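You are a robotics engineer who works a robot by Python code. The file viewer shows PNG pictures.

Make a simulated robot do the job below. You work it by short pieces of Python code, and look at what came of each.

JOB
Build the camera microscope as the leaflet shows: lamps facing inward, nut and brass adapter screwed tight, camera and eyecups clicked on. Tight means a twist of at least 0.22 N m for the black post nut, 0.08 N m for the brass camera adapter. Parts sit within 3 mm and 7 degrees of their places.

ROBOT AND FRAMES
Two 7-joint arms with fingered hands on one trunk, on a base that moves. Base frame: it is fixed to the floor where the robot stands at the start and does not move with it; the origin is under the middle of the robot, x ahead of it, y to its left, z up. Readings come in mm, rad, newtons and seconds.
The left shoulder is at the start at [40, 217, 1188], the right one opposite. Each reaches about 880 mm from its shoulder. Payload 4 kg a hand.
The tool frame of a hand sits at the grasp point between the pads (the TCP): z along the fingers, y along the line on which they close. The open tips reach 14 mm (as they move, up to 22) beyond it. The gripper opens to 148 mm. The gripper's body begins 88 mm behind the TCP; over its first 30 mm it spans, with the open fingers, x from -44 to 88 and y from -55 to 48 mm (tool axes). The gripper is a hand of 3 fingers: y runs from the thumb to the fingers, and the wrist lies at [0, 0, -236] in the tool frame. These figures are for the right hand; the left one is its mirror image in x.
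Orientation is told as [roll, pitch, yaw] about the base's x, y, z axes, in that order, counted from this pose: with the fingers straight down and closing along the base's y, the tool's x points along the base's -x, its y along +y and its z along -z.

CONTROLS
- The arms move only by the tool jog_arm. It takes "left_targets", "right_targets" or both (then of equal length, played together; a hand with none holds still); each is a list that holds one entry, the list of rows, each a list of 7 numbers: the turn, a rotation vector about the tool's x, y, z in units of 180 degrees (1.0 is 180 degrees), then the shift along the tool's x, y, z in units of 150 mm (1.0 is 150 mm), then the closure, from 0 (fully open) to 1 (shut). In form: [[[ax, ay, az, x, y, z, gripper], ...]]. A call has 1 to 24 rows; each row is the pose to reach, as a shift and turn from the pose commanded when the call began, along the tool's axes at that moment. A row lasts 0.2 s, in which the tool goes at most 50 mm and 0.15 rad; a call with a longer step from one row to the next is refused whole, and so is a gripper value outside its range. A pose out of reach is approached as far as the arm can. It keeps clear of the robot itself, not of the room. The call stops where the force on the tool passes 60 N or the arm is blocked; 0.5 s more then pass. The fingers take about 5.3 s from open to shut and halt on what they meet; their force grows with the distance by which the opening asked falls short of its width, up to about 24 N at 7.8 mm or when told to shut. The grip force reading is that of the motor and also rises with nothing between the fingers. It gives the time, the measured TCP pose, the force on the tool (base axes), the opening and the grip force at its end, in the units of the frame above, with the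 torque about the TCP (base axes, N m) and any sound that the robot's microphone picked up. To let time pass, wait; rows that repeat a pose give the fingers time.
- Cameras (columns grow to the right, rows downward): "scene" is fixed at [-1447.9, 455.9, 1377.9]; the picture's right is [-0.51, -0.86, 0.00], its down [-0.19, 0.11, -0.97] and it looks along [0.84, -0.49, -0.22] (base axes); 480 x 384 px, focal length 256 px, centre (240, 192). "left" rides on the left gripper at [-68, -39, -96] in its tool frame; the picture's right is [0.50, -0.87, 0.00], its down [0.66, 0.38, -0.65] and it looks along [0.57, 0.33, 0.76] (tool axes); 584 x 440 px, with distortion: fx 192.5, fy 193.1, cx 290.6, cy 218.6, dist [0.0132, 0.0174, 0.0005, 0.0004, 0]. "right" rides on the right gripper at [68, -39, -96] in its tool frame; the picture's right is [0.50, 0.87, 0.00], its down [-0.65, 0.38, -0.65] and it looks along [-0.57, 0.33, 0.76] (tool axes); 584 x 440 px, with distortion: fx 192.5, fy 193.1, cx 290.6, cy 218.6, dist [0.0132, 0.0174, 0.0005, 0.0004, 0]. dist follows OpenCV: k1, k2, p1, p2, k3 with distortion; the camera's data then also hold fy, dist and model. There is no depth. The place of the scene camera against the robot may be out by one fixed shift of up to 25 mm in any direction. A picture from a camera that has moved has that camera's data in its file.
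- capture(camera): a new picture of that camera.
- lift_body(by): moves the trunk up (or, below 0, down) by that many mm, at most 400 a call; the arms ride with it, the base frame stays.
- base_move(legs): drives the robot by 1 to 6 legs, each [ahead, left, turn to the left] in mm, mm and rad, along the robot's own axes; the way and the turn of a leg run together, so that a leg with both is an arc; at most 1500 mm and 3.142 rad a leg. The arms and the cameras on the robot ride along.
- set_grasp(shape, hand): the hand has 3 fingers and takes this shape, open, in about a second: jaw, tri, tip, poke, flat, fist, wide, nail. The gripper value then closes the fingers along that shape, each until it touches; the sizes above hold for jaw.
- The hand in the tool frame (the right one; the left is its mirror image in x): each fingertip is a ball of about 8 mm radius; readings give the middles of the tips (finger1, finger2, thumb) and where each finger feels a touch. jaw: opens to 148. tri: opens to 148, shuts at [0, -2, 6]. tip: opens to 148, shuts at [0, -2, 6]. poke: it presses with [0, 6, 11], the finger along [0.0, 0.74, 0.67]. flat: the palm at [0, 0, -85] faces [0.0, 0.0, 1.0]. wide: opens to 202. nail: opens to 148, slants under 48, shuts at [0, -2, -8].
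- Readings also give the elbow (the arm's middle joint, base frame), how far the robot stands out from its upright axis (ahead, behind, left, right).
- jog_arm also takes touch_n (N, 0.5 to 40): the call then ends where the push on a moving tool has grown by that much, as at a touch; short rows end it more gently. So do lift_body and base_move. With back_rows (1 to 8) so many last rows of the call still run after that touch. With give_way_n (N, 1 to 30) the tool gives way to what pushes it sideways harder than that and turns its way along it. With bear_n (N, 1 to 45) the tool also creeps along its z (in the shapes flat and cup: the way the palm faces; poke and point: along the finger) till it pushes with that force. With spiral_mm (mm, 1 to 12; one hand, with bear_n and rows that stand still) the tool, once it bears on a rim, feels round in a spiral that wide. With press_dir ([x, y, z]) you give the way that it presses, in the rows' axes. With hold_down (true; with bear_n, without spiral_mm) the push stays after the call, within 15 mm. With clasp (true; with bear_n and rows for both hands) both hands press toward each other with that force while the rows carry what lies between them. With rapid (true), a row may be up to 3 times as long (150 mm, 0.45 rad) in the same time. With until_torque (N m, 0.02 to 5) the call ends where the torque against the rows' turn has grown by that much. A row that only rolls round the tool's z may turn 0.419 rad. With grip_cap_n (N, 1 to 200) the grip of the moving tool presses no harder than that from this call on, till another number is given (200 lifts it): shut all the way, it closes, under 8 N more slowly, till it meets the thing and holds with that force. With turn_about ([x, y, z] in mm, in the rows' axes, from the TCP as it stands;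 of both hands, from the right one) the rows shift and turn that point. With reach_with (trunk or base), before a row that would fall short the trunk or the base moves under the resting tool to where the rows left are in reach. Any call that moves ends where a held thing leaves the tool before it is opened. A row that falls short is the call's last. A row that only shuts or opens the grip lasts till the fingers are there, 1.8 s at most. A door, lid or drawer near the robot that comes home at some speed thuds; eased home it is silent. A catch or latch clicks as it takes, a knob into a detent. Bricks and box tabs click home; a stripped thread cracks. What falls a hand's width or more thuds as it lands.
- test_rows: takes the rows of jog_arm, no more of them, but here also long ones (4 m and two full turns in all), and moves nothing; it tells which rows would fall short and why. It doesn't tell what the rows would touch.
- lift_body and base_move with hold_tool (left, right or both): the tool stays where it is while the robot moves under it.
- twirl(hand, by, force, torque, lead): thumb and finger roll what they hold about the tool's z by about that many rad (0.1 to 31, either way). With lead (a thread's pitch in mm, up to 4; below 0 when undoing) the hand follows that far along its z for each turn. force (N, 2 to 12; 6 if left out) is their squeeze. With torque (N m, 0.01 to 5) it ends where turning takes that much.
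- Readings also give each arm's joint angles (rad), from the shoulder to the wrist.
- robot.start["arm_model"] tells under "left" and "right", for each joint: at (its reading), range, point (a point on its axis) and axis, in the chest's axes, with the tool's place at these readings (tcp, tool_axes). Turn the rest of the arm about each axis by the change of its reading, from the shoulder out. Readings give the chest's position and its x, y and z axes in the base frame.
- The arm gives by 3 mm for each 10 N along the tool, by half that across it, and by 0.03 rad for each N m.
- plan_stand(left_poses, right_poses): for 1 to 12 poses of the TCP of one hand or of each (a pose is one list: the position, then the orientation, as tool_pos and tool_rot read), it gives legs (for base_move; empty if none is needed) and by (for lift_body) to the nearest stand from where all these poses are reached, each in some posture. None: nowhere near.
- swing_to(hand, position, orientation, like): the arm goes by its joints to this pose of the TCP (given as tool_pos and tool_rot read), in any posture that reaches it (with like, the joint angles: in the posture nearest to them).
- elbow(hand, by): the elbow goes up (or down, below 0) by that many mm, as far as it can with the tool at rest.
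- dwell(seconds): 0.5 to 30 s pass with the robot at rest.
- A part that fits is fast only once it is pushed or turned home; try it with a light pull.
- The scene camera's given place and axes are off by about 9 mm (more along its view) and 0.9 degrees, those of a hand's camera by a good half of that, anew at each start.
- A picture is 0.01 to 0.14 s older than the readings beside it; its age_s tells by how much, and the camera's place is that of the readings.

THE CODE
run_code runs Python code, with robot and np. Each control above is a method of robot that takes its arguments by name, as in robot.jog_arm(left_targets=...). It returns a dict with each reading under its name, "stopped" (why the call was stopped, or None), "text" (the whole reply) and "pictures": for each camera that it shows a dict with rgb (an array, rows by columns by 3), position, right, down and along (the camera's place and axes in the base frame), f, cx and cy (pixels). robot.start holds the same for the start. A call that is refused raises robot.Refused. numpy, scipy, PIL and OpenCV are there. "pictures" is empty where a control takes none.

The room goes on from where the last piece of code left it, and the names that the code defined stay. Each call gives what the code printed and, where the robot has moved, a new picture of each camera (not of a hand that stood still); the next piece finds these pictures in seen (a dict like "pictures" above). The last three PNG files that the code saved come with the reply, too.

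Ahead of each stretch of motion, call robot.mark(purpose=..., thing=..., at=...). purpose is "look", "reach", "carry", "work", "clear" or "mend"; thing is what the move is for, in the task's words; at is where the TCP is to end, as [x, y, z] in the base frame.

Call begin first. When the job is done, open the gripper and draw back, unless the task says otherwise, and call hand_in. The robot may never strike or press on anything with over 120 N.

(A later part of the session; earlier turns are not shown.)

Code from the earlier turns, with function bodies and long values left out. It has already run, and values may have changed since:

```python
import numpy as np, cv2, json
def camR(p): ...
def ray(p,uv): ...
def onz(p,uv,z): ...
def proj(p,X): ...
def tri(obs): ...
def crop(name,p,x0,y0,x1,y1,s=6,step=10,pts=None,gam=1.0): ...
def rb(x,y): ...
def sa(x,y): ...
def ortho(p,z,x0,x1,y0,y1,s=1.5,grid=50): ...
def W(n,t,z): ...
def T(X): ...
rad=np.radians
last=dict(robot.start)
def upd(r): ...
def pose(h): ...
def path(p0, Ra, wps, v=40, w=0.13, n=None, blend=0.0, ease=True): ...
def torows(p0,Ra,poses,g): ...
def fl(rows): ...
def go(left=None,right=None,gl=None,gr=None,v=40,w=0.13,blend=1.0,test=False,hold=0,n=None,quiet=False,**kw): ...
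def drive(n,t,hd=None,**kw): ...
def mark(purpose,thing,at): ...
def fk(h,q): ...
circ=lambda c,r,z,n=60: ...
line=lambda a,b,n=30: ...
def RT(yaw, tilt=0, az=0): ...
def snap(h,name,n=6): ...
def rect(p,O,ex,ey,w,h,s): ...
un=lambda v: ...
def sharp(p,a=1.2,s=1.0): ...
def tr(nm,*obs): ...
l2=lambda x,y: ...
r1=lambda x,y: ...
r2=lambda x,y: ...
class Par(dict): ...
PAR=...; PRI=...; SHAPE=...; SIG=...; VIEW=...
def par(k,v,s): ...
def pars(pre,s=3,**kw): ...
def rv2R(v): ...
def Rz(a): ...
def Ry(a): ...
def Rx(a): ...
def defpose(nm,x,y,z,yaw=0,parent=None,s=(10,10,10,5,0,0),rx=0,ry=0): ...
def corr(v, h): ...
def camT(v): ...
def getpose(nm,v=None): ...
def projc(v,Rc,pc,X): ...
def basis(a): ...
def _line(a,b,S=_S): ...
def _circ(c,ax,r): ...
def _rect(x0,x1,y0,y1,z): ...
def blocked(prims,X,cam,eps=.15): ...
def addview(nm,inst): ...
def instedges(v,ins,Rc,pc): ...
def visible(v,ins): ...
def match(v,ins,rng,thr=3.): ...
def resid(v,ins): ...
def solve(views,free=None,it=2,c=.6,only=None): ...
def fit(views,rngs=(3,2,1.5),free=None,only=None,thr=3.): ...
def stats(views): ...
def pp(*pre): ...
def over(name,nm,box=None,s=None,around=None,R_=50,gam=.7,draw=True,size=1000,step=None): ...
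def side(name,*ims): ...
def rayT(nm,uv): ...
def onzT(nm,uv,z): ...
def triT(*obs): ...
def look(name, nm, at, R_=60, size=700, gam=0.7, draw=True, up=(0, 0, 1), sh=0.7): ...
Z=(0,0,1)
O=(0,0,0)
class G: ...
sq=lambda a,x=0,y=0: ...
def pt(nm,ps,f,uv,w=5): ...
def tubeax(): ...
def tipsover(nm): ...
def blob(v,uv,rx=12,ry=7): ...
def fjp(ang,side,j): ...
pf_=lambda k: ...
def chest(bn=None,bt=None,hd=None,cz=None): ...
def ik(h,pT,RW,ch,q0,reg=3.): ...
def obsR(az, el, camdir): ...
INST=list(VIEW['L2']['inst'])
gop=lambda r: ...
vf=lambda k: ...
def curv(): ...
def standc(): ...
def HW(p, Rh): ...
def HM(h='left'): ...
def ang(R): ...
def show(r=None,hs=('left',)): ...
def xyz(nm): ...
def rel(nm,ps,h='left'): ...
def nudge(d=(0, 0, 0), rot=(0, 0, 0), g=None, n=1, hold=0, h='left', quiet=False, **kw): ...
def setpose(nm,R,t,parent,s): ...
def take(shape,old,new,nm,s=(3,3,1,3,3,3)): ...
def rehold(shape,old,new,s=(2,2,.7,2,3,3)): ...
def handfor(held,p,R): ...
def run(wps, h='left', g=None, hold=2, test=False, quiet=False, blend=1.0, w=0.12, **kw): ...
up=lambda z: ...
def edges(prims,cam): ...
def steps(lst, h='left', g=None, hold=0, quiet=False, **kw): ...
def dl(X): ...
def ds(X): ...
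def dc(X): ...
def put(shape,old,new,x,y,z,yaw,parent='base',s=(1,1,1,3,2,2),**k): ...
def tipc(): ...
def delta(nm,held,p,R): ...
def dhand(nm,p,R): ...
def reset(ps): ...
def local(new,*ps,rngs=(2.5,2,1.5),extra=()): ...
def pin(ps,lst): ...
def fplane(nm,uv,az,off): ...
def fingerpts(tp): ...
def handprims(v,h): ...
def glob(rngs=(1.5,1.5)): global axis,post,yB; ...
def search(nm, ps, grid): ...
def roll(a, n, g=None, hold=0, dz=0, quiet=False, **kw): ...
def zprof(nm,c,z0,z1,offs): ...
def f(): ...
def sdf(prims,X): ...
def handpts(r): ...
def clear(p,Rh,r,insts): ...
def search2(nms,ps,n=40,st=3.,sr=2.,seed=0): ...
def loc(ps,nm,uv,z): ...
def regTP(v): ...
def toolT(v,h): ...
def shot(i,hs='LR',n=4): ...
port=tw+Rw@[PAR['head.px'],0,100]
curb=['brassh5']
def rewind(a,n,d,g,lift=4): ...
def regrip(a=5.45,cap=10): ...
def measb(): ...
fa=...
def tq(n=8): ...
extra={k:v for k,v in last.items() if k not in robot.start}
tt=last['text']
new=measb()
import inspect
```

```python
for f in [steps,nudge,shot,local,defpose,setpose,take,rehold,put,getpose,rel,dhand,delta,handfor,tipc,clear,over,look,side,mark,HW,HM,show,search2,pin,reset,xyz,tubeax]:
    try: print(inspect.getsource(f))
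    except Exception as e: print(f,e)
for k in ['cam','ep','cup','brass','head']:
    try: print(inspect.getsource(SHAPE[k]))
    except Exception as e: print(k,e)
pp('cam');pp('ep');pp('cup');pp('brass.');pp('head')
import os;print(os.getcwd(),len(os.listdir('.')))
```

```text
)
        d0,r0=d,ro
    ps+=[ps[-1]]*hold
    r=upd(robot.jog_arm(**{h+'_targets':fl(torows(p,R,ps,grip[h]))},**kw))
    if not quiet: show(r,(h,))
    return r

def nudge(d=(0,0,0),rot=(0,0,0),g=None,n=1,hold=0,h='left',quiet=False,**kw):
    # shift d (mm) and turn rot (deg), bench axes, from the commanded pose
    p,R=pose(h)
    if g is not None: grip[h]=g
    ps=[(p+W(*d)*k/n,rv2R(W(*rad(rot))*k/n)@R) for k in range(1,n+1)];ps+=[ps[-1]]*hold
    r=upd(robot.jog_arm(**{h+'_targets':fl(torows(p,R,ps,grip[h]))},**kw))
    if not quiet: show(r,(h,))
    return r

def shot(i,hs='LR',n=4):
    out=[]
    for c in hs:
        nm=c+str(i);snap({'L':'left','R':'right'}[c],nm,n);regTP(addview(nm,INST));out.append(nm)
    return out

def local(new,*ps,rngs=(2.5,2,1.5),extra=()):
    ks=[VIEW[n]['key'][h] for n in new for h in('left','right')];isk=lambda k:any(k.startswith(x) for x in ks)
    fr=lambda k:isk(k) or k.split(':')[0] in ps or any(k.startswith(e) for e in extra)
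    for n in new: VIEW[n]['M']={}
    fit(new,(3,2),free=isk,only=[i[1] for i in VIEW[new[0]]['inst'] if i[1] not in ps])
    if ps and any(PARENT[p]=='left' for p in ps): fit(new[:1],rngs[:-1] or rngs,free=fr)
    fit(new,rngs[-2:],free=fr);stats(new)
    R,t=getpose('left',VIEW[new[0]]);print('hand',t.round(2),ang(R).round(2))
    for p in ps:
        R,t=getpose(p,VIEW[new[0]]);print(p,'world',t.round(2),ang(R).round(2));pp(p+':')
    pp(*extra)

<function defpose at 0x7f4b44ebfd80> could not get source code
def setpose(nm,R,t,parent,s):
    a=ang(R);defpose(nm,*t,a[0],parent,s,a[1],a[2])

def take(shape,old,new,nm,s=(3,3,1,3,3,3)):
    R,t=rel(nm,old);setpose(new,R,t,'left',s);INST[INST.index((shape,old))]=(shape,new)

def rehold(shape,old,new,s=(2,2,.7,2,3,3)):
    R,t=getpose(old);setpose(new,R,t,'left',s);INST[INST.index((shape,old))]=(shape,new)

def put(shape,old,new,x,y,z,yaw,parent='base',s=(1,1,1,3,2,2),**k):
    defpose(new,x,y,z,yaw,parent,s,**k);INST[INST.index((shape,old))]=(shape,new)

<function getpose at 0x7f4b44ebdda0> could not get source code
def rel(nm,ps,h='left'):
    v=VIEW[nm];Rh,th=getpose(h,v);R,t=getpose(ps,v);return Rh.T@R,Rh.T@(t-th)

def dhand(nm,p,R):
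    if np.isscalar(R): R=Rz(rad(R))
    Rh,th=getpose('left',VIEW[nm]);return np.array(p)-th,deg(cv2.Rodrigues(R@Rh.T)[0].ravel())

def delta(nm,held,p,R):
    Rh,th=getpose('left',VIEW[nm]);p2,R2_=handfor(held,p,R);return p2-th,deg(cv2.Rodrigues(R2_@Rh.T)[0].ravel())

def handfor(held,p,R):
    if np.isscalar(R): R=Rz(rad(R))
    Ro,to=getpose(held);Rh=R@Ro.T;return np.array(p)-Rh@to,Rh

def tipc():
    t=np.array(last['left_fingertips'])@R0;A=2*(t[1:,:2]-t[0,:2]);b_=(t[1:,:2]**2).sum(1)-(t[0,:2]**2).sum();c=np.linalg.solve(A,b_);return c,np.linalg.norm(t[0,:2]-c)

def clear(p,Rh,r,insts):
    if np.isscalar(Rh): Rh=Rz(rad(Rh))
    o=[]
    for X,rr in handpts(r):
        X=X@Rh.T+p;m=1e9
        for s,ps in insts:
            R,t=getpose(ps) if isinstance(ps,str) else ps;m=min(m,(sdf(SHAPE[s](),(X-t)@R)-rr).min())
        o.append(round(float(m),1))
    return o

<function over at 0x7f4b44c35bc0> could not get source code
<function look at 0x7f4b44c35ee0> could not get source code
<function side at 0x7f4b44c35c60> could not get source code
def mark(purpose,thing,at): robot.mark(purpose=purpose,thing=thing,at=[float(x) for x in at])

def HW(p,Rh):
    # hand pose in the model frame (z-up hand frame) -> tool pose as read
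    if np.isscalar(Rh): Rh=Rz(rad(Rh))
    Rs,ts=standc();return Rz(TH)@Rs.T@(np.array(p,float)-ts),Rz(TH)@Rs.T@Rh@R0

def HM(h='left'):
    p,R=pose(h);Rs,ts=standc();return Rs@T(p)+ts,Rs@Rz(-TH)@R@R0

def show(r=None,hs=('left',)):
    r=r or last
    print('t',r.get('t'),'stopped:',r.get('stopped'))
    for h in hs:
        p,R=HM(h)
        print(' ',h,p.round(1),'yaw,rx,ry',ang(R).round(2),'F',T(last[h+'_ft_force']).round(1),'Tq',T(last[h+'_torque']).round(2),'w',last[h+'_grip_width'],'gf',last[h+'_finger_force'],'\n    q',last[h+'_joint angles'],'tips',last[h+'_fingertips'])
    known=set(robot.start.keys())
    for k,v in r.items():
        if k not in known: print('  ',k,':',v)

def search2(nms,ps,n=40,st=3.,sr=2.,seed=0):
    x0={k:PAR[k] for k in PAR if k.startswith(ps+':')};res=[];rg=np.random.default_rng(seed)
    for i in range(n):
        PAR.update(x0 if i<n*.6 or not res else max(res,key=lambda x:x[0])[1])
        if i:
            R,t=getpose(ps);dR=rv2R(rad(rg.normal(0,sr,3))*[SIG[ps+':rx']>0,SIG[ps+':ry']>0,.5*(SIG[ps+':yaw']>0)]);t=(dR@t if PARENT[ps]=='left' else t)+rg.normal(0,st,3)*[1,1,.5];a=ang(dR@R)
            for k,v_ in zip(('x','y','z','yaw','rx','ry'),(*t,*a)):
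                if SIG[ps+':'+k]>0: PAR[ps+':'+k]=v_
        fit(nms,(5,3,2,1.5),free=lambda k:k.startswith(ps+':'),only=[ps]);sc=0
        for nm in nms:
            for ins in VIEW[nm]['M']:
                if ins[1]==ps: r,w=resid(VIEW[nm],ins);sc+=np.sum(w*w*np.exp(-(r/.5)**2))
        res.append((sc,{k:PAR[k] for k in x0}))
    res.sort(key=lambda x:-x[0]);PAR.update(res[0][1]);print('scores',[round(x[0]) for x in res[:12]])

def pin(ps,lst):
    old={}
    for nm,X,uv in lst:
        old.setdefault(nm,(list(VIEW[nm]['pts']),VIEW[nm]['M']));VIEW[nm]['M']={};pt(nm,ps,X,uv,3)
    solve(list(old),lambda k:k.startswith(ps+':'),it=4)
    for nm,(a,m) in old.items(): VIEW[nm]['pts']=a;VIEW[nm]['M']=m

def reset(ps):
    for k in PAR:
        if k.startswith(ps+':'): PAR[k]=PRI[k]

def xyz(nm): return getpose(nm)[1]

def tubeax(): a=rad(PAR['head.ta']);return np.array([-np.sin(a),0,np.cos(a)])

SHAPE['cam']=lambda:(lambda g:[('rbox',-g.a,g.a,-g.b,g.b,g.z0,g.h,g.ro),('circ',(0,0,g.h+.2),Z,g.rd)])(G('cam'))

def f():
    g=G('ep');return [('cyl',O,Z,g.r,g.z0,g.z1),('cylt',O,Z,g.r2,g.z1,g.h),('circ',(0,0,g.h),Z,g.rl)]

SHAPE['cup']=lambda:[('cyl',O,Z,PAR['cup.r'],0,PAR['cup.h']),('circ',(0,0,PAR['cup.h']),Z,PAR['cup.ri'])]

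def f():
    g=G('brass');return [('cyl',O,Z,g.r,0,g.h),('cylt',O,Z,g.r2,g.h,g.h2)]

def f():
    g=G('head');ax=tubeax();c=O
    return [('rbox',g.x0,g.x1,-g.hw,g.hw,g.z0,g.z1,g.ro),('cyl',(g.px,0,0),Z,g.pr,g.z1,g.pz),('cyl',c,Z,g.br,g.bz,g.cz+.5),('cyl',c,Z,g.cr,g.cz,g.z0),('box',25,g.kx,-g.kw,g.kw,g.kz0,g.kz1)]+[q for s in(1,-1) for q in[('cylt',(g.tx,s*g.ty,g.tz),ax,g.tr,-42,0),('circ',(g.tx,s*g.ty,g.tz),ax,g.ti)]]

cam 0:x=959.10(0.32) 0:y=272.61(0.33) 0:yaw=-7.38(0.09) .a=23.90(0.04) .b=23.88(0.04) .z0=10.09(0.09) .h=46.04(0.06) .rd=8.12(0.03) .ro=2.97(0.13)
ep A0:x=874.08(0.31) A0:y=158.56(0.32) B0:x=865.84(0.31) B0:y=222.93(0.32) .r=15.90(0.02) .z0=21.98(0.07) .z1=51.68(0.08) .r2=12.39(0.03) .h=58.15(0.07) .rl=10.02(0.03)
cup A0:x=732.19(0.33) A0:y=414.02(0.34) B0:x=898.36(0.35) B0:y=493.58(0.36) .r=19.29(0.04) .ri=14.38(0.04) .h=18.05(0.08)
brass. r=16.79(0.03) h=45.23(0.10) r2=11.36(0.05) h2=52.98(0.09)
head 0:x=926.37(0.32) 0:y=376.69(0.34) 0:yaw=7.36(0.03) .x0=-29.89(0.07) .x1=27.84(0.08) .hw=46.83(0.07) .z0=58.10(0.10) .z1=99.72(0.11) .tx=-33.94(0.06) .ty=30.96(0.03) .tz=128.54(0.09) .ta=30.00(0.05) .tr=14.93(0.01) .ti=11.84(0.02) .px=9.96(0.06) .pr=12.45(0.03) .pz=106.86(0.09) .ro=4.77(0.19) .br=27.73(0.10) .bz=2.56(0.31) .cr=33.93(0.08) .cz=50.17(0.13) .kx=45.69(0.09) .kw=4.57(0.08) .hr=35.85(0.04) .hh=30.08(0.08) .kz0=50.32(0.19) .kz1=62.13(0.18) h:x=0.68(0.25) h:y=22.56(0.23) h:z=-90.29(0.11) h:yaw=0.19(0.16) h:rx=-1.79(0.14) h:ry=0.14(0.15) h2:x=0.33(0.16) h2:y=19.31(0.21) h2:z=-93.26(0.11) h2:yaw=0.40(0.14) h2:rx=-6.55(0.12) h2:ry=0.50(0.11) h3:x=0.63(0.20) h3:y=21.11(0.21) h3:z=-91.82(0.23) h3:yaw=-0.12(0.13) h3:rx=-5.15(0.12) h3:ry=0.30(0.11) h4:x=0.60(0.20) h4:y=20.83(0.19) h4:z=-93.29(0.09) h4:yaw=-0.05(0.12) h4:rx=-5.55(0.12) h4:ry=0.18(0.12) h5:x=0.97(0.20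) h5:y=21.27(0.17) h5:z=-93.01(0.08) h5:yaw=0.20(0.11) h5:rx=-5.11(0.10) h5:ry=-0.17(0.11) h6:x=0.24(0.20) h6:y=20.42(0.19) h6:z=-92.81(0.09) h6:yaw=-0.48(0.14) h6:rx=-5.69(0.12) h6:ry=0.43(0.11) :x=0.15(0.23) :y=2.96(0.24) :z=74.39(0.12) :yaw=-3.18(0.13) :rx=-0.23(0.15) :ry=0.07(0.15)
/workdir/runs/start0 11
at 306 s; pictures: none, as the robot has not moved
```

```python
print(os.listdir('.'))
print(list(VIEW.keys()))
print(VIEW['L61'].keys())
for nm,v in VIEW.items():
    try:
        R,t=getpose('left' if nm[0]=='L' else 'right',v)
        print(nm,t.round(0),end=' | ')
    except Exception as e: pass
```

```text
['now.json', '.link', '.new', 'a.png', '.mark', 'c.png', '.shown', 'vis.py', 'printed.txt', 'pics', 'b.png']
['R1', 'L1', 'R0', 'L0', 'R2', 'L2', 'L3', 'R3', 'L4', 'R4', 'L5', 'R5', 'L6', 'L7', 'R7', 'L8', 'R8', 'L9', 'R9', 'L10', 'R10', 'L11', 'L12', 'R12', 'L13', 'R13', 'L14', 'R14', 'L15', 'R15', 'L16', 'L17', 'R17', 'L18', 'R18', 'L19', 'R19', 'L20', 'R20', 'L21', 'R21', 'L22', 'R22', 'L23', 'R23', 'L24', 'L25', 'R25', 'L26', 'R26', 'L27', 'R27', 'L28', 'R28', 'L29', 'L30', 'L31', 'R31', 'L32', 'R32', 'L33', 'R33', 'L34', 'R34', 'L35', 'R35', 'L36', 'R36', 'L37', 'R37', 'L38', 'R38', 'L39', 'R39', 'L40', 'R40', 'L41', 'R41', 'L42', 'L43', 'L44', 'L45', 'R45', 'L46', 'R46', 'L47', 'R47', 'L48', 'R48', 'L49', 'R49', 'L50', 'L51', 'L52', 'R52', 'L53', 'R53', 'L54', 'R54', 'L55', 'R55', 'L56', 'R56', 'L57', 'R57', 'L58', 'R58', 'L59', 'R59', 'L60', 'R60', 'L61', 'R61']
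dict_keys(['position', 'right', 'down', 'along', 'f', 'cx', 'cy', 'fy', 'dist', 'model', 'age_s', 'rgb', 'tool', 'hand', 'tips', 'last', 'RcT', 'pcT', 'stand', 'key', 'inst', 'f32', 'M', 'name', 'mask', 'pts', 'own', ('R', 'left'), ('R', 'right'), 'teal'])
R1 [ 720.  -32. 1132.] | L1 [ 672.  393. 1024.] | R0 [ 430. -140. 1130.] | L0 [ 515.  280. 1024.] | R2 [ 821. -111. 1039.] | L2 [ 859.  223. 1020.] | L3 [ 860.  221. 1020.] | R3 [ 821. -112. 1037.] | L4 [964. 156. 903.] | R4 [ 623. -444.  972.] | L5 [969. 154. 832.] | R5 [ 623. -443.  972.] | L6 [970. 156. 832.] | L7 [ 700. -308.  866.] | R7 [ 623. -445.  971.] | L8 [ 699. -312.  857.] | R8 [ 622. -445.  971.] | L9 [ 700. -309.  843.] | R9 [ 622. -445.  971.] | L10 [964. 219. 893.] | R10 [ 623. -443.  972.] | L11 [962. 218. 827.] | L12 [ 702. -170.  858.] | R12 [ 622. -444.  971.] | L13 [ 701. -169.  852.] | R13 [ 622. -444.  971.] | L14 [ 701. -170.  837.] | R14 [ 622. -444.  971.] | L15 [724. 289. 917.] | R15 [ 623. -444.  972.] | L16 [724. 285. 886.] | L17 [ 799. -248. 1078.] | R17 [ 622. -445.  971.] | L18 [ 802. -247. 1077.] | R18 [ 622. -445.  971.] | L19 [ 800. -248.  983.] | R19 [ 622. -445.  971.] | L20 [ 800. -247.  969.] | R20 [ 623. -445.  971.] | L21 [ 800. -248.  908.] | R21 [ 622. -445.  971.] | L22 [ 801. -246.  903.] | R22 [ 622. -445.  971.] | L23 [820. 317. 893.] | R23 [ 623. -442.  972.] | L24 [820. 316. 857.] | L25 [ 804. -246. 1065.] | R25 [ 622. -444.  971.] | L26 [ 812. -244. 1049.] | R26 [ 622. -445.  971.] | L27 [ 812. -243.  967.] | R27 [ 622. -445.  971.] | L28 [786. 218. 843.] | R28 [ 623. -443.  972.] | L29 [787. 217. 805.] | L30 [787. 218. 804.] | L31 [ 799. -240. 1010.] | R31 [ 622. -445.  972.] | L32 [ 800. -239. 1008.] | R32 [ 622. -444.  972.] | L33 [ 801. -239. 1000.] | R33 [ 622. -444.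  972.] | L34 [ 800. -240.  999.] | R34 [ 622. -444.  972.] | L35 [ 801. -242.  996.] | R35 [ 622. -445.  972.] | L36 [ 802. -239.  998.] | R36 [ 622. -444.  971.] | L37 [ 801. -241.  998.] | R37 [ 622. -445.  971.] | L38 [ 801. -241.  997.] | R38 [ 621. -444.  971.] | L39 [ 801. -241.  997.] | R39 [ 621. -444.  971.] | L40 [ 801. -240.  996.] | R40 [ 622. -444.  971.] | L41 [929. 356. 945.] | R41 [ 623. -443.  971.] | L42 [928. 357. 878.] | L43 [928. 355. 878.] | L44 [929. 353. 921.] | L45 [ 699. -267. 1020.] | R45 [ 622. -445.  971.] | L46 [ 699. -266.  985.] | R46 [ 622. -445.  971.] | L47 [ 699. -267.  969.] | R47 [ 622. -445.  971.] | L48 [ 700. -267.  963.] | R48 [ 622. -444.  971.] | L49 [731. 474. 864.] | R49 [ 623. -442.  972.] | L50 [729. 473. 834.] | L51 [729. 472. 833.] | L52 [ 710. -239. 1032.] | R52 [ 623. -445.  971.] | L53 [ 713. -238. 1028.] | R53 [ 623. -445.  971.] | L54 [ 713. -238. 1023.] | R54 [ 623. -445.  971.] | L55 [ 713. -237. 1022.] | R55 [ 622. -445.  972.] | L56 [ 712. -236. 1021.] | R56 [ 623. -445.  971.] | L57 [ 712. -238. 1021.] | R57 [ 623. -445.  971.] | L58 [ 712. -237. 1019.] | R58 [ 623. -445.  971.] | L59 [ 713. -238. 1019.] | R59 [ 623. -446.  971.] | L60 [ 713. -238. 1019.] | R60 [ 623. -445.  971.] | L61 [ 713. -237. 1018.] | R61 [ 623. -445.  971.] |
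at 306 s; pictures: none, as the robot has not moved
```

```python
c=xyz('cam0')+[0,0,20]
side('a.png',look(None,'L11',c,55,600),look(None,'L42',c,55,600),look(None,'L29',c,55,600,draw=False))
side('b.png',look(None,'R2',(936,-150,910),230,1300,draw=False))
c=xyz('head')+[0,0,120]
side('c.png',look(None,'R61',c,90,700),look(None,'L61',c,90,700))
```

```text
at 306 s; pictures: a.png, b.png, c.png
```

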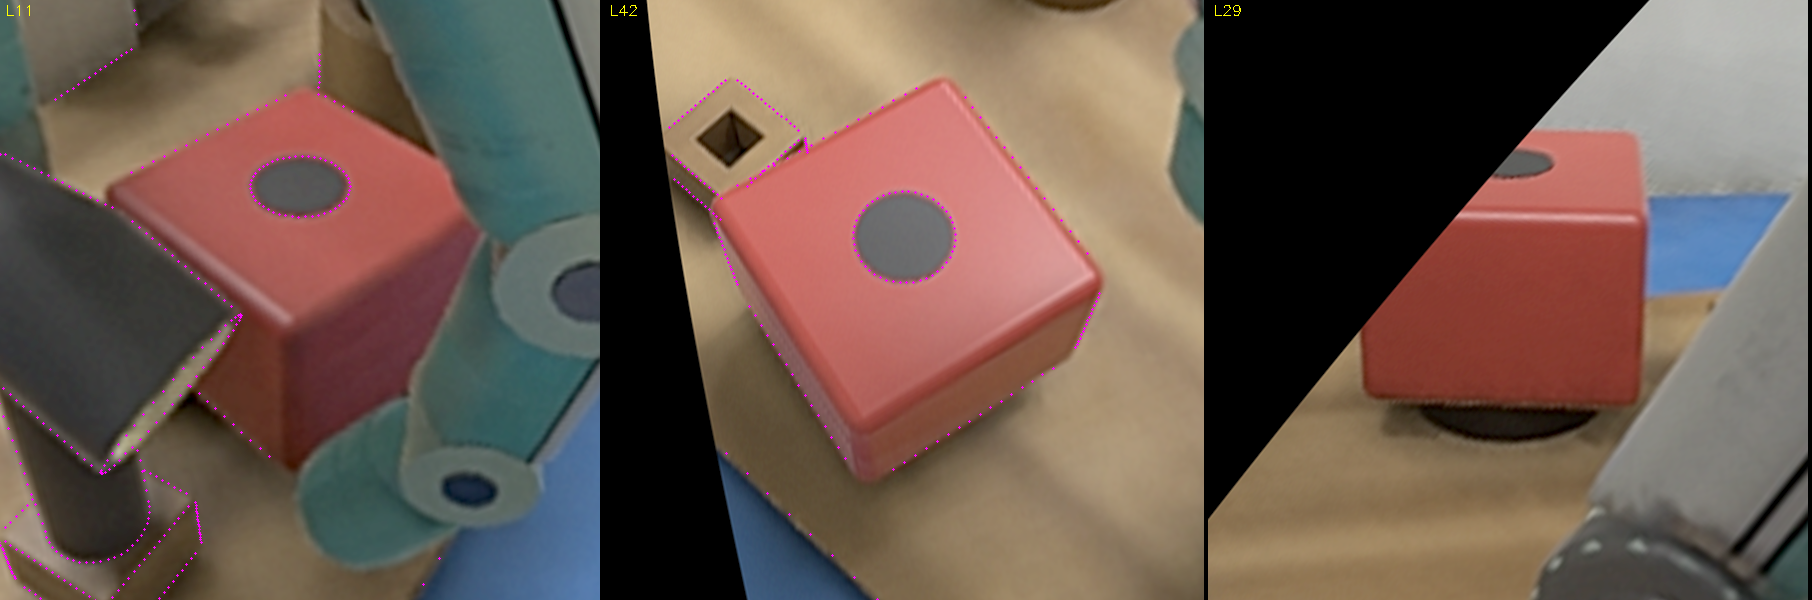

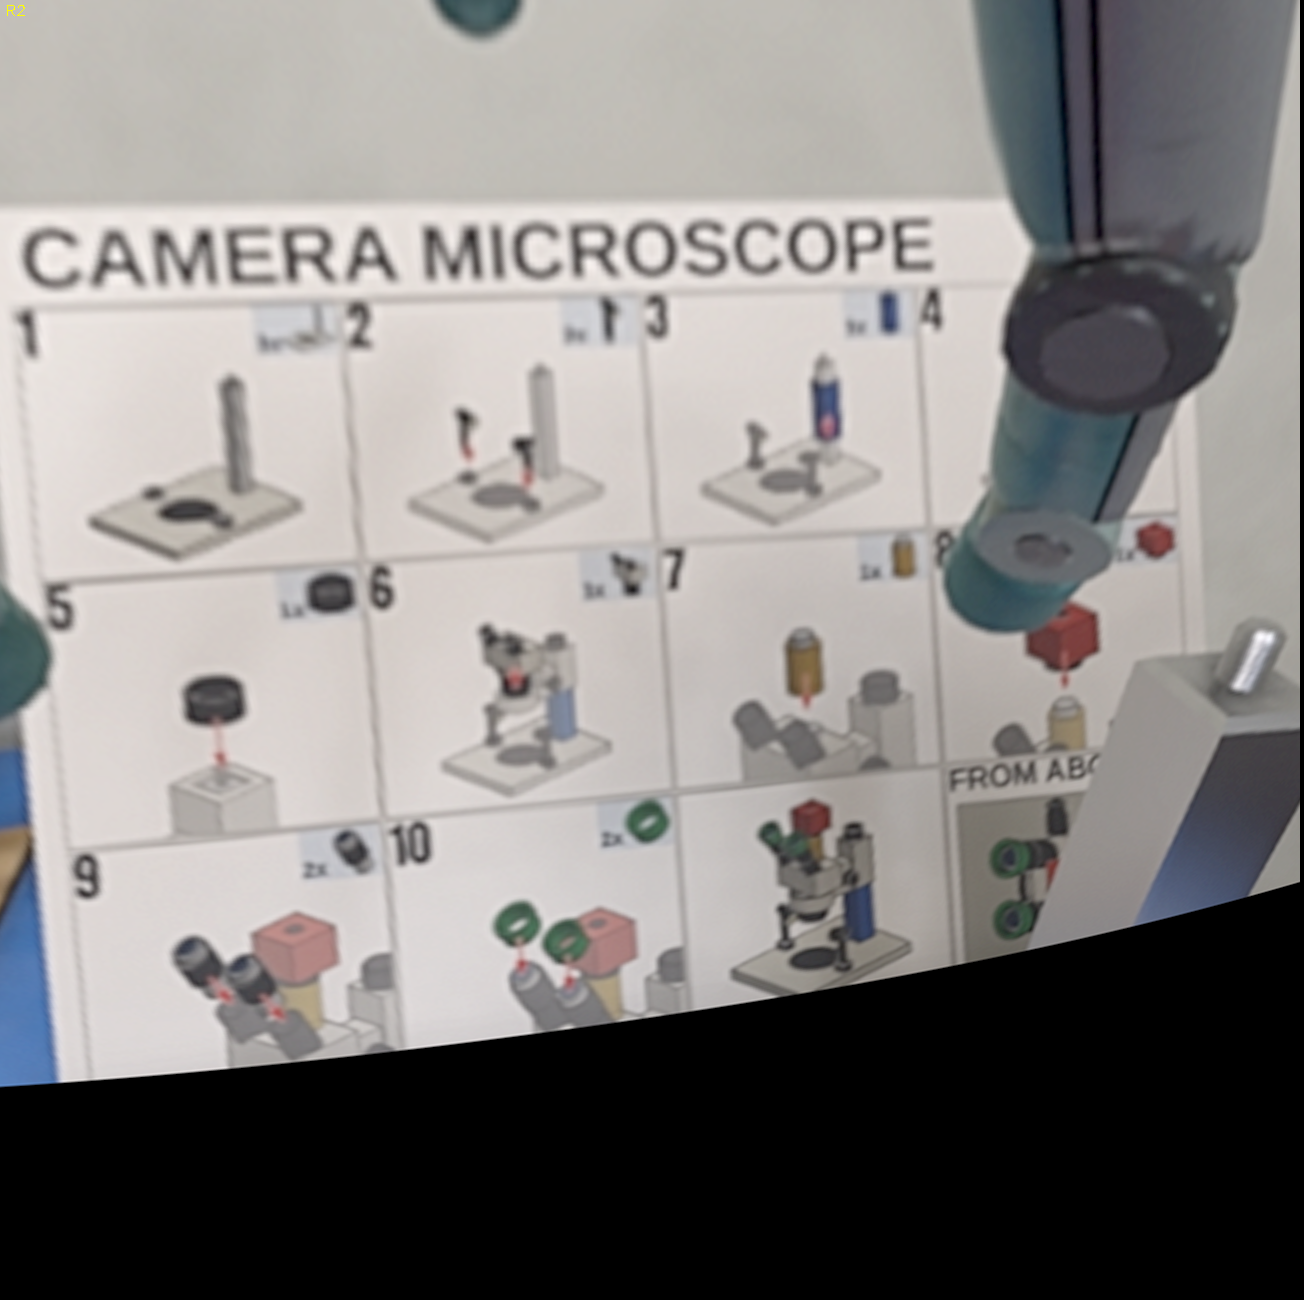

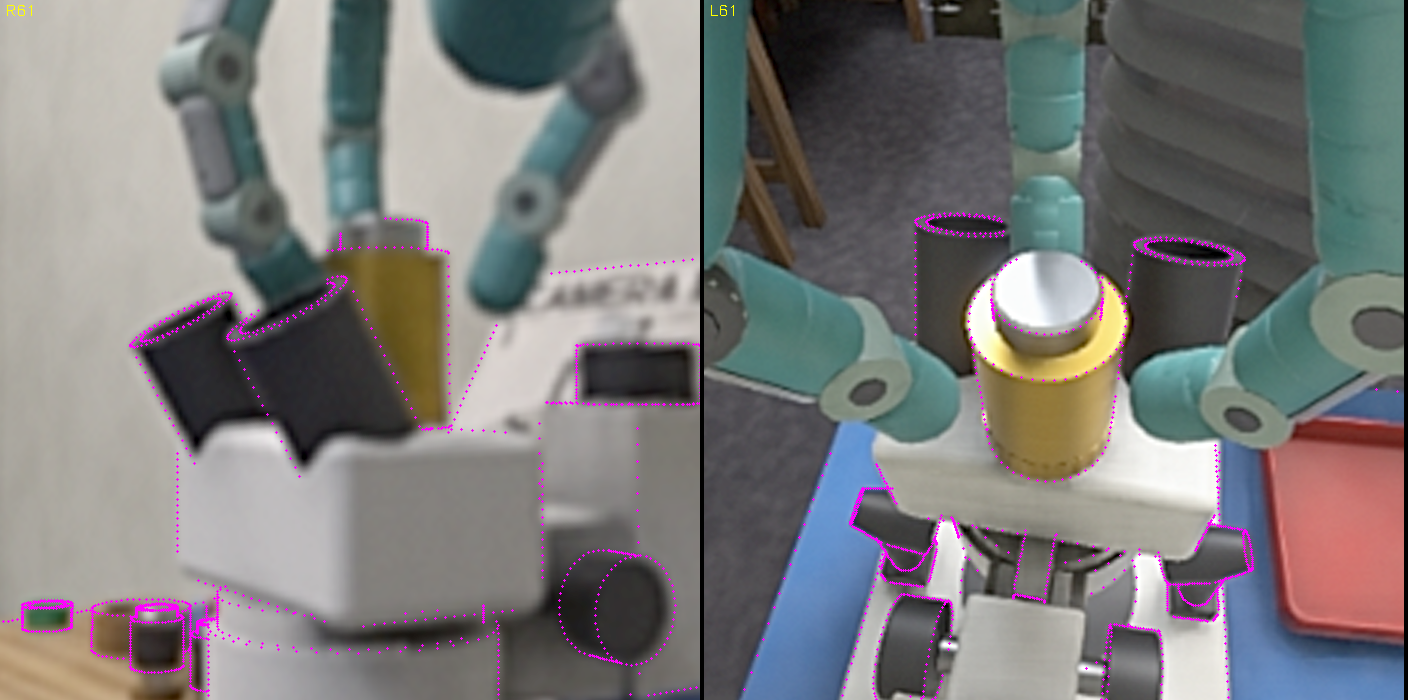

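```python
pp('blue')
Rc,tc=getpose('cam0');yc=ang(Rc)[0];print(tc,yc)
pg=tc+Rz(rad(yc))@[0,-6,36]
print(clear(pg,yc,48,[('cam','cam0')]),clear(pg,yc,48,[('lholder','lampB0'),('hholder','head0'),('ep','epB0')]))
p,R=HM()
w1=[(p+up(62),35,20)]
w2=[((790,60,1030),10,45,gop(48)),(pg+up(75)+[-15,-15,0],yc,45),(pg+up(36),yc,18)]
print(run(w1+w2,test=True), run(w1+w2+[(pg,yc,10)],test=True))
```

```text
blue 0:x=723.57(0.31) 0:y=289.00(0.32) 0:yaw=13.01(0.16) .a=17.73(0.02) .h=99.84(0.14) .hole=12.96(0.03) h:x=0.55(0.26) h:y=4.30(0.21) h:z=-99.31(0.33) h:yaw=-0.56(0.21) h:rx=-1.30(0.11) h:ry=-0.58(0.12) h2:x=-0.16(0.19) h2:y=3.15(0.15) h2:z=-98.64(0.30) h2:yaw=-0.43(0.20) h2:rx=-2.09(0.08) h2:ry=-0.40(0.09) h3:x=0.48(0.14) h3:y=4.21(0.13) h3:z=-99.50(0.29) h3:yaw=0.94(0.26) h3:rx=0.66(0.10) h3:ry=1.96(0.12) h4:x=0.61(0.12) h4:y=2.35(0.11) h4:z=-99.56(0.19) h4:yaw=-0.99(0.17) h4:rx=-2.30(0.08) h4:ry=-0.28(0.09) h5:x=0.65(0.13) h5:y=3.30(0.13) h5:z=-99.22(0.25) h5:yaw=-1.41(0.18) h5:rx=-2.29(0.10) h5:ry=-0.36(0.12) :x=99.76(0.12) :y=0.39(0.08) :z=-0.16(0.18) :yaw=-0.41(0.15) :rx=0.01(0.07) :ry=-0.06(0.09)
[959.095 272.609 787.671] -7.376810117508226
[9.7, 9.7, 22.1, 97.7, 74.0] [55.8, 34.2, 8.1, 124.9, 93.1]
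22 rows: every row is in reach
26 rows: every row is in reach
True True
at 306 s; pictures: scene
```

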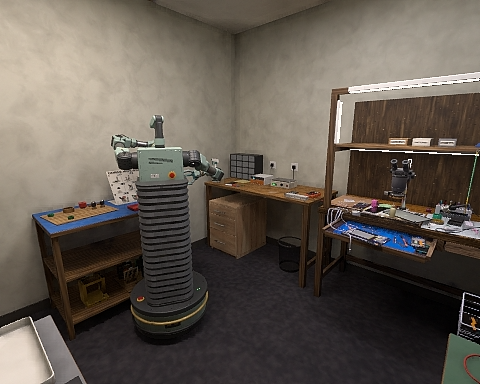

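```python
mark('clear','brass camera adapter',HW(p+up(55),35)[0])
run([(p+up(55),35,20)],hold=0,quiet=True)
mark('reach','camera',HW(pg,yc)[0])
run([(p+[10,40,62],33,35,gop(48))]+w2)
new=shot(62,'L');local(new,'cam0')
side('a.png',look(None,'L62',xyz('cam0')+up(25),80,900))
```

```text
t 311.8 stopped: None
  left [954.3 267.7 857.6] yaw,rx,ry [-7.09  0.11 -0.01] F [-0.8  0.1  0.4] Tq [ 0.01  0.02 -0.02] w 79.3 gf 0.0 
    q [1.728, 1.23, -2.147, 1.223, -1.766, 1.403, -1.63] tips [[-41.3, 24.1, 6.2], [40.7, 24.4, 5.7], [-0.2, -47.8, 6.2]]
   left_mean force : [0.28, -0.11, 0.04]
   right_mean force : [-0.12, 0.0, -0.24]
   left joints allow a turn about the tool's z of : [1.222, -4.712]
L62 [ 0.11 -0.3  -0.23  0.01 -0.03 -0.01] table 0.13, board 0.23, epA0 0.32, epB0 0.32, cupA0 0.40, lampA0 0.24, lampB0 0.38, head0 0.18, cam0 0.11
hand [955.4  266.64 858.65] [-7.1   0.13 -0.04]
cam0 world [959.23 272.67 787.67] [-7.63  0.    0.  ]
cam0: x=959.23(0.08) y=272.67(0.09) yaw=-7.63(0.34)
at 312 s; pictures: scene, left, a.png
```

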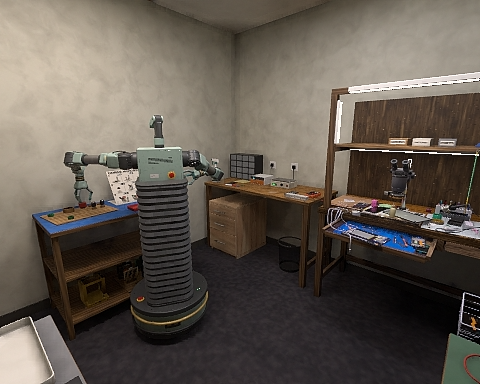

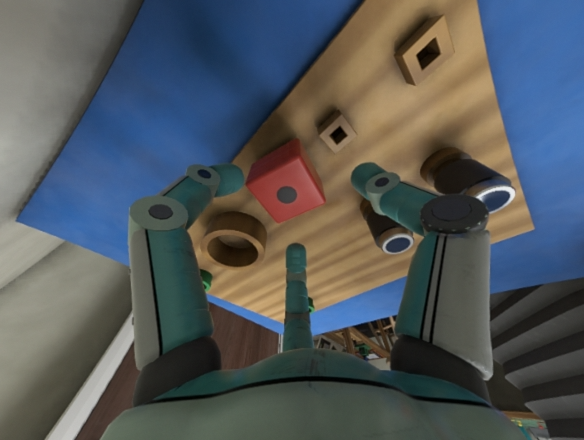

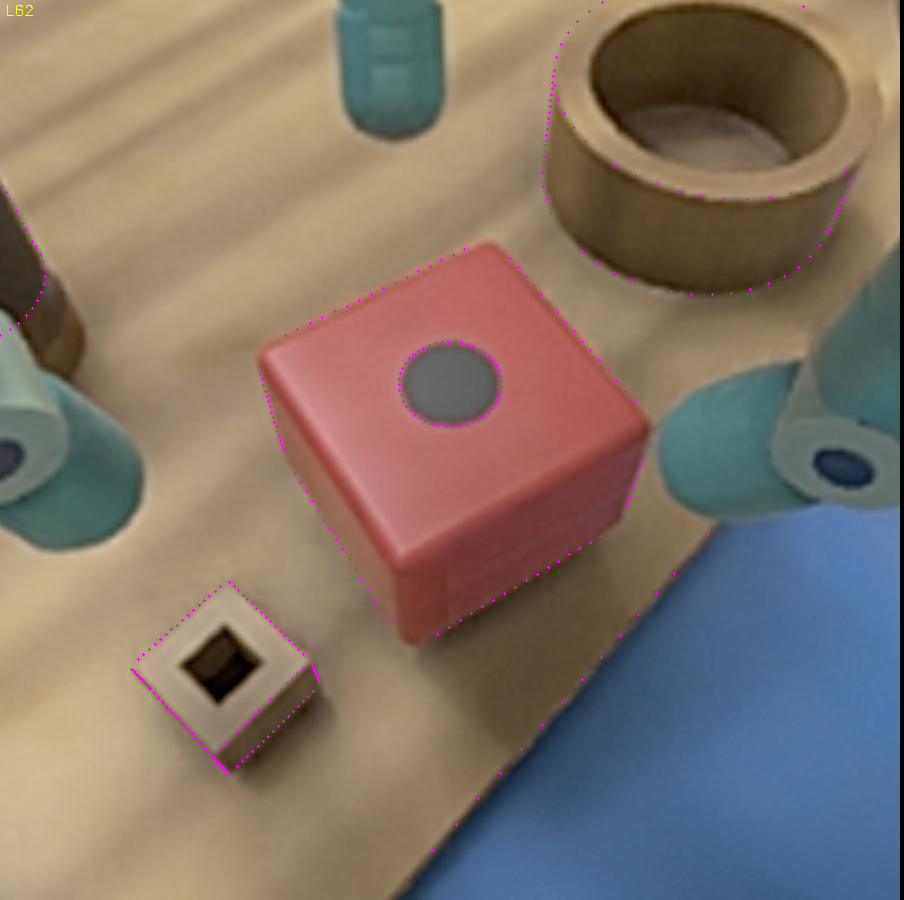

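```python
Rc,tc=getpose('cam0');yc=-7.45
pg=tc+Rz(rad(yc))@[0,-6,35]
d,ro=dhand('L62',pg,yc);print(d,ro)
steps([(d*[1,1,.3],ro,2),(d,ro,3)],hold=1,quiet=True)
nudge(g=1,n=1,hold=3,grip_cap_n=18)
new=shot(63,'L');take('cam','cam0','camh','L63');VIEW['L63']['inst']=list(INST);local(new,'camh')
side('a.png',look(None,'L63',xyz('cam0')+up(25),70,900))
```

```text
[  3.047   0.078 -35.975] [-0.128  0.045 -0.354]
t 316.0 stopped: None
  left [957.8 267.4 822. ] yaw,rx,ry [-7.66 -0.22  0.49] F [-0.4  0.3  0.3] Tq [ 0.    0.04 -0.03] w 42.5 gf 17.6 
    q [1.606, 1.189, -2.119, 1.143, -1.688, 1.312, -1.655] tips [[-29.9, 15.9, 5.0], [29.1, 16.2, 4.7], [0.4, -20.5, 3.7]]
   left_mean force : [-0.05, -0.07, 0.08]
   left_touch : [[-24.9, 16.1, 4.3], [22.9, 15.8, 4.7], [-0.8, -15.4, 4.6]]
   right_mean force : [-0.04, 0.1, 0.09]
   left joints allow a turn about the tool's z of : [1.222, -4.712]
L63 [ 1.28 -0.72  1.12 -0.01 -0.01 -0.04] table 0.17, board 0.34, epA0 0.23, lampA0 0.19, lampB0 0.48, head0 0.21, camh 0.19
hand [958.64 266.34 822.77] [-7.7  -0.23  0.49]
camh world [959.93 274.1  788.46] [-8.03 -1.07  0.39]
camh: x=0.51(0.24) y=8.04(0.17) z=-34.27(0.18) yaw=-0.33(0.34) rx=-0.82(0.29) ry=-0.21(0.31)
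at 316 s; pictures: scene, left, a.png
```

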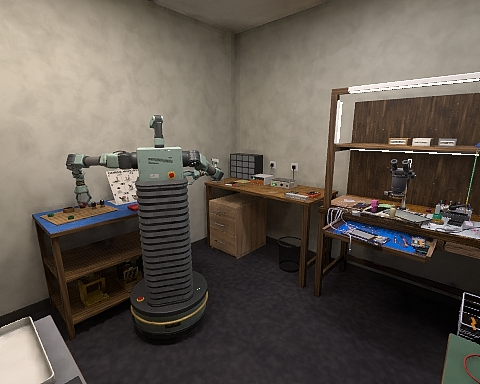

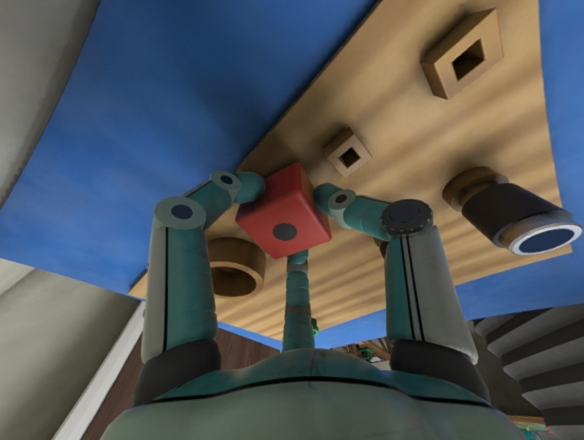

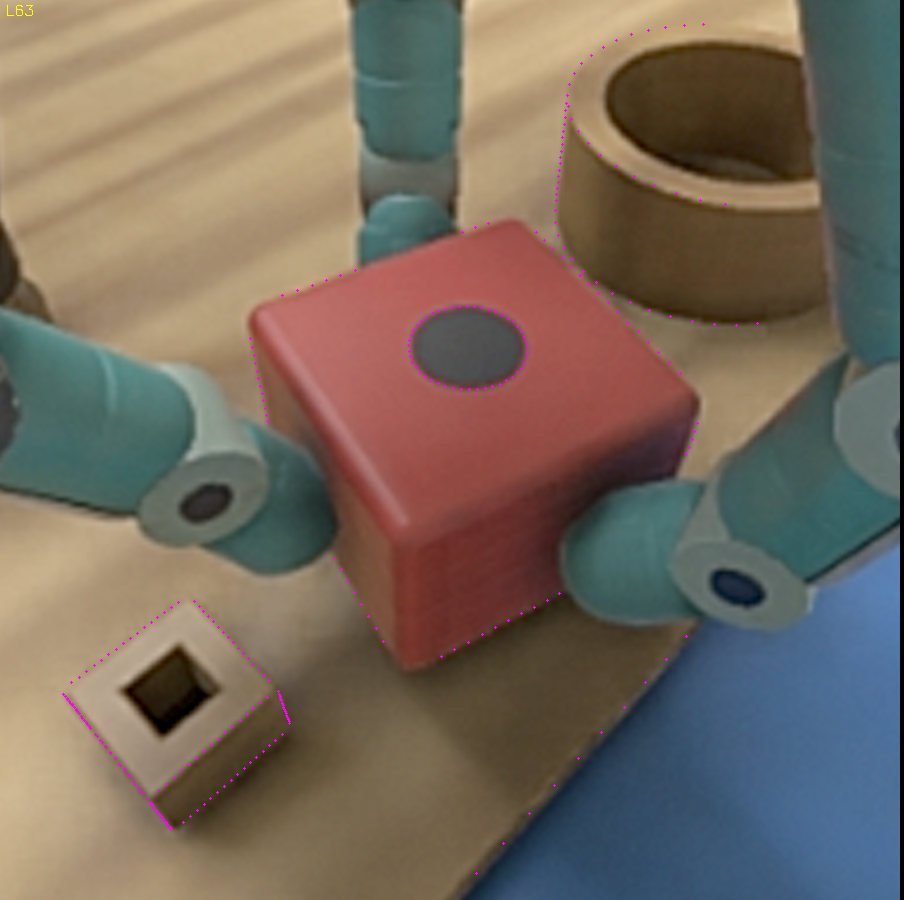

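```python
PAR['cam.rm']=16.;PRI['cam.rm']=16.;SIG['cam.rm']=2.
SHAPE['cam']=lambda:(lambda g:[('rbox',-g.a,g.a,-g.b,g.b,g.z0,g.h,g.ro),('circ',(0,0,g.h+.2),Z,g.rd),('cyl',O,Z,g.rm,0,g.z0)])(G('cam'))
Rb,tb=getpose(curb[0]);seat=tb+Rb@[0,0,PAR['brass.h']];top=tb+Rb@[0,0,PAR['brass.h2']];print(seat,top)
yh=-3.0
ph,Rh=handfor('camh',top+up(10),yh);p,R=HM()
w=[(p+up(45),R,18),((880,200,950),R,42),((735,-130,1095),Rh,45),(ph+[0,8,28],Rh,35),(ph,Rh,12)]
if run(w,test=True):
    mark('carry','camera',HW(*handfor('camh',seat,yh))[0])
    run(w)
    rehold('cam','camh','camh2');new=shot(64,'LR');local(new,'camh2',extra=('cam.rm',))
    side('a.png',look(None,'R64',top+up(10),55,800),look(None,'L64',top+up(10),70,800))
```

```text
[ 711.936 -236.672 1019.441] [ 711.912 -236.665 1027.188]
23 rows: every row is in reach
t 321.5 stopped: None
  left [ 712.2 -246.7 1067.6] yaw,rx,ry [-2.62  1.08 -0.11] F [-0.5  0.3 -1.4] Tq [-0.03 -0.    0.02] w 42.0 gf 18.3 
    q [1.948, 0.269, -1.747, 1.557, -1.792, 1.845, -0.429] tips [[-29.9, 15.9, 5.0], [28.3, 17.1, 5.0], [0.4, -20.5, 3.7]]
   left_mean force : [-0.22, -0.11, -1.33]
   left_touch : [[-24.4, 15.9, 4.4], [22.9, 16.0, 5.3], [-0.2, -15.2, 4.6]]
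   right_mean force : [0.04, 0.04, -0.09]
   left joints allow a turn about the tool's z of : [2.443, -4.014]
L64 [-0.12  1.39 -0.06  0.    0.08  0.01] table 0.09, board 0.13, leaf 0.11, base 0.20, nutB 0.15, epA0 0.26, epB0 0.23, cupA0 0.30, cupB0 0.27, brassS61 0.19, blue 0.29, armF 0.35, head 0.19, lampA 0.20, lampB 0.81, lampA0 0.42, lampB0 0.17, head0 0.12, camh2 0.25
R64 [ 1.   -2.66 -0.08 -0.03 -0.09 -0.09] table 0.30, board 0.18, leaf 0.20, base 0.16, nutB 0.32, epA0 0.55, epB0 0.40, cupA0 0.30, cupB0 0.30, brassS61 0.23, blue 0.33, armF 0.28, head 0.37, lampA 0.23, lampB 0.30, head0 0.35, camh2 0.22
hand [ 714.1  -246.49 1070.03] [-2.6   1.09 -0.02]
camh2 world [ 714.7  -237.65 1035.06] [-3.03 -0.35 -0.43]
camh2: x=0.21(0.18) y=8.19(0.16) z=-35.13(0.12) yaw=-0.42(0.34) rx=-1.42(0.26) ry=-0.47(0.25)
cam.rm =17.89(0.34)
at 322 s; pictures: scene, left, a.png
```

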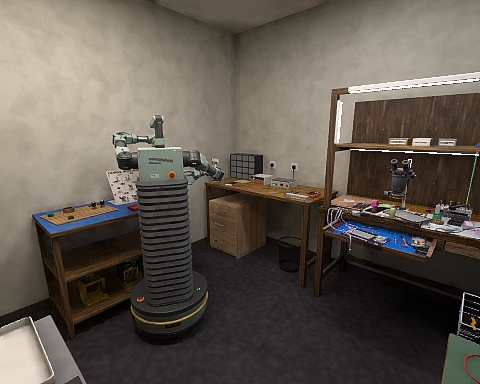

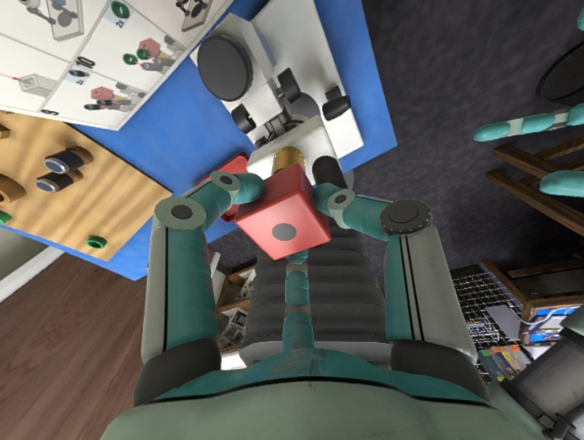

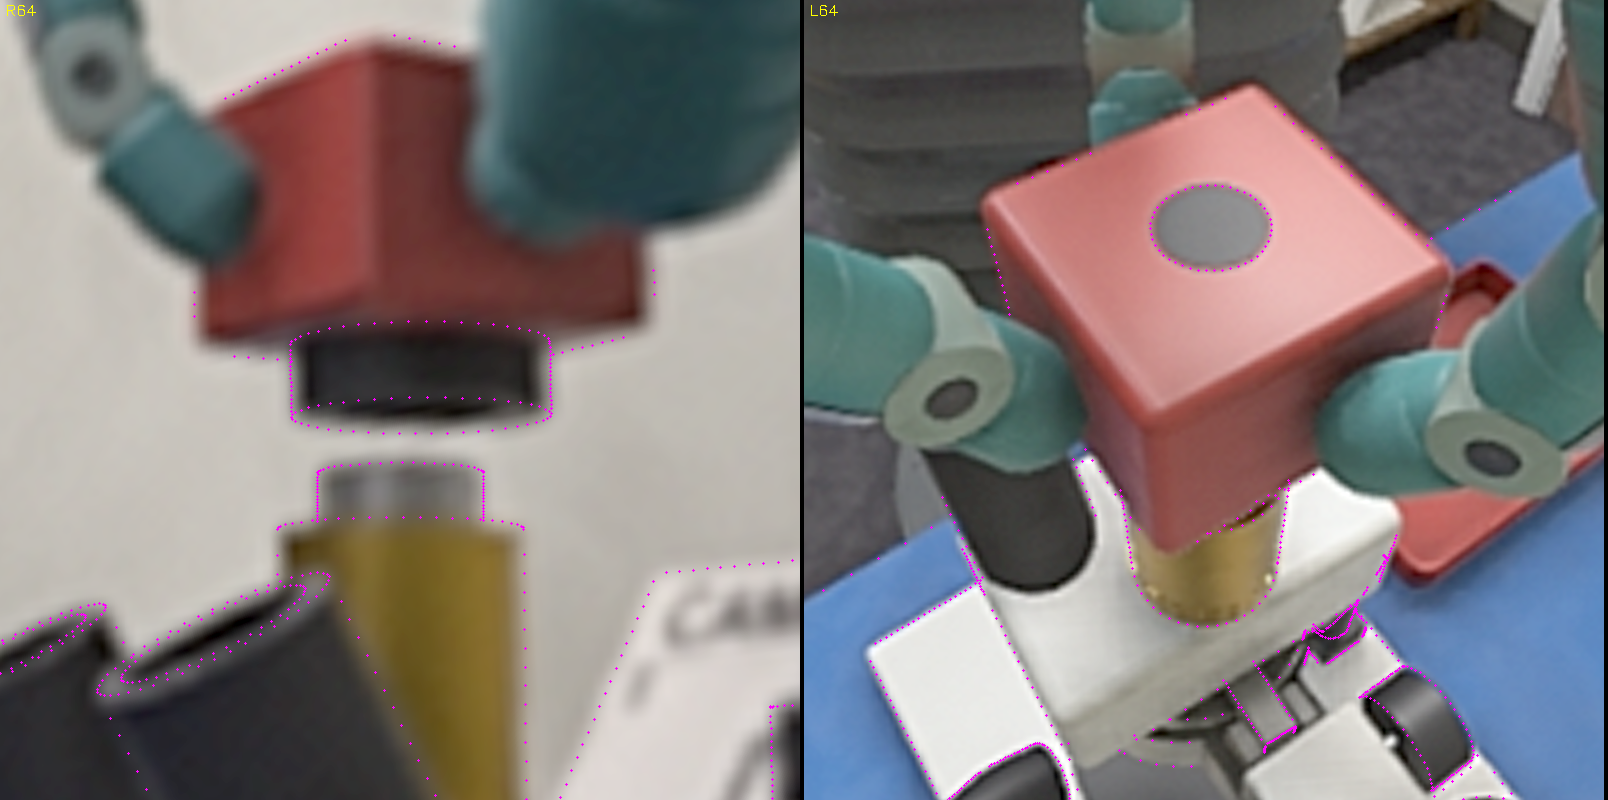

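```python
Rt=Rb@Rz(rad(yh-ang(Rb)[0]));print(ang(Rt))
d,ro=delta('L64','camh2',top+up(2),Rt);print(d,ro)
steps([(d,ro,2)],hold=2,quiet=True)
new=shot(65,'LR');local(new,'camh2')
print(delta('L65','camh2',top,Rt))
side('a.png',look(None,'R65',top+up(10),55,800),look(None,'L65',top+up(10),70,800))
```

```text
[-3.    -0.054 -0.178]
[-2.627  0.802 -5.92 ] [0.299 0.255 0.033]
L65 [-0.21  1.38 -0.17  0.12  0.01 -0.03] table 0.10, board 0.12, leaf 0.12, base 0.19, nutB 0.12, epA0 0.24, epB0 0.27, cupA0 0.30, cupB0 0.24, brassS61 0.21, blue 0.38, armF 0.31, head 0.20, lampA 0.19, lampB 0.71, lampA0 0.67, lampB0 0.25, head0 0.15, camh2 0.26
R65 [ 0.95 -2.67  0.03 -0.03 -0.08 -0.08] table 0.29, board 0.17, leaf 0.19, base 0.16, nutB 0.32, epA0 0.48, epB0 0.38, cupA0 0.29, cupB0 0.30, brassS61 0.15, blue 0.34, armF 0.27, head 0.39, lampA 0.22, lampB 0.31, head0 0.40, camh2 0.30
hand [ 711.24 -245.04 1064.36] [-2.64  1.21  0.02]
camh2 world [ 711.91 -236.36 1029.29] [-2.94 -0.24 -0.47]
camh2: x=0.32(0.18) y=7.96(0.15) z=-35.24(0.12) yaw=-0.29(0.34) rx=-1.42(0.26) ry=-0.56(0.25)
(array([ 0.173, -0.414, -2.127]), array([ 0.184,  0.294, -0.063]))
at 322 s; pictures: scene, left, a.png
```

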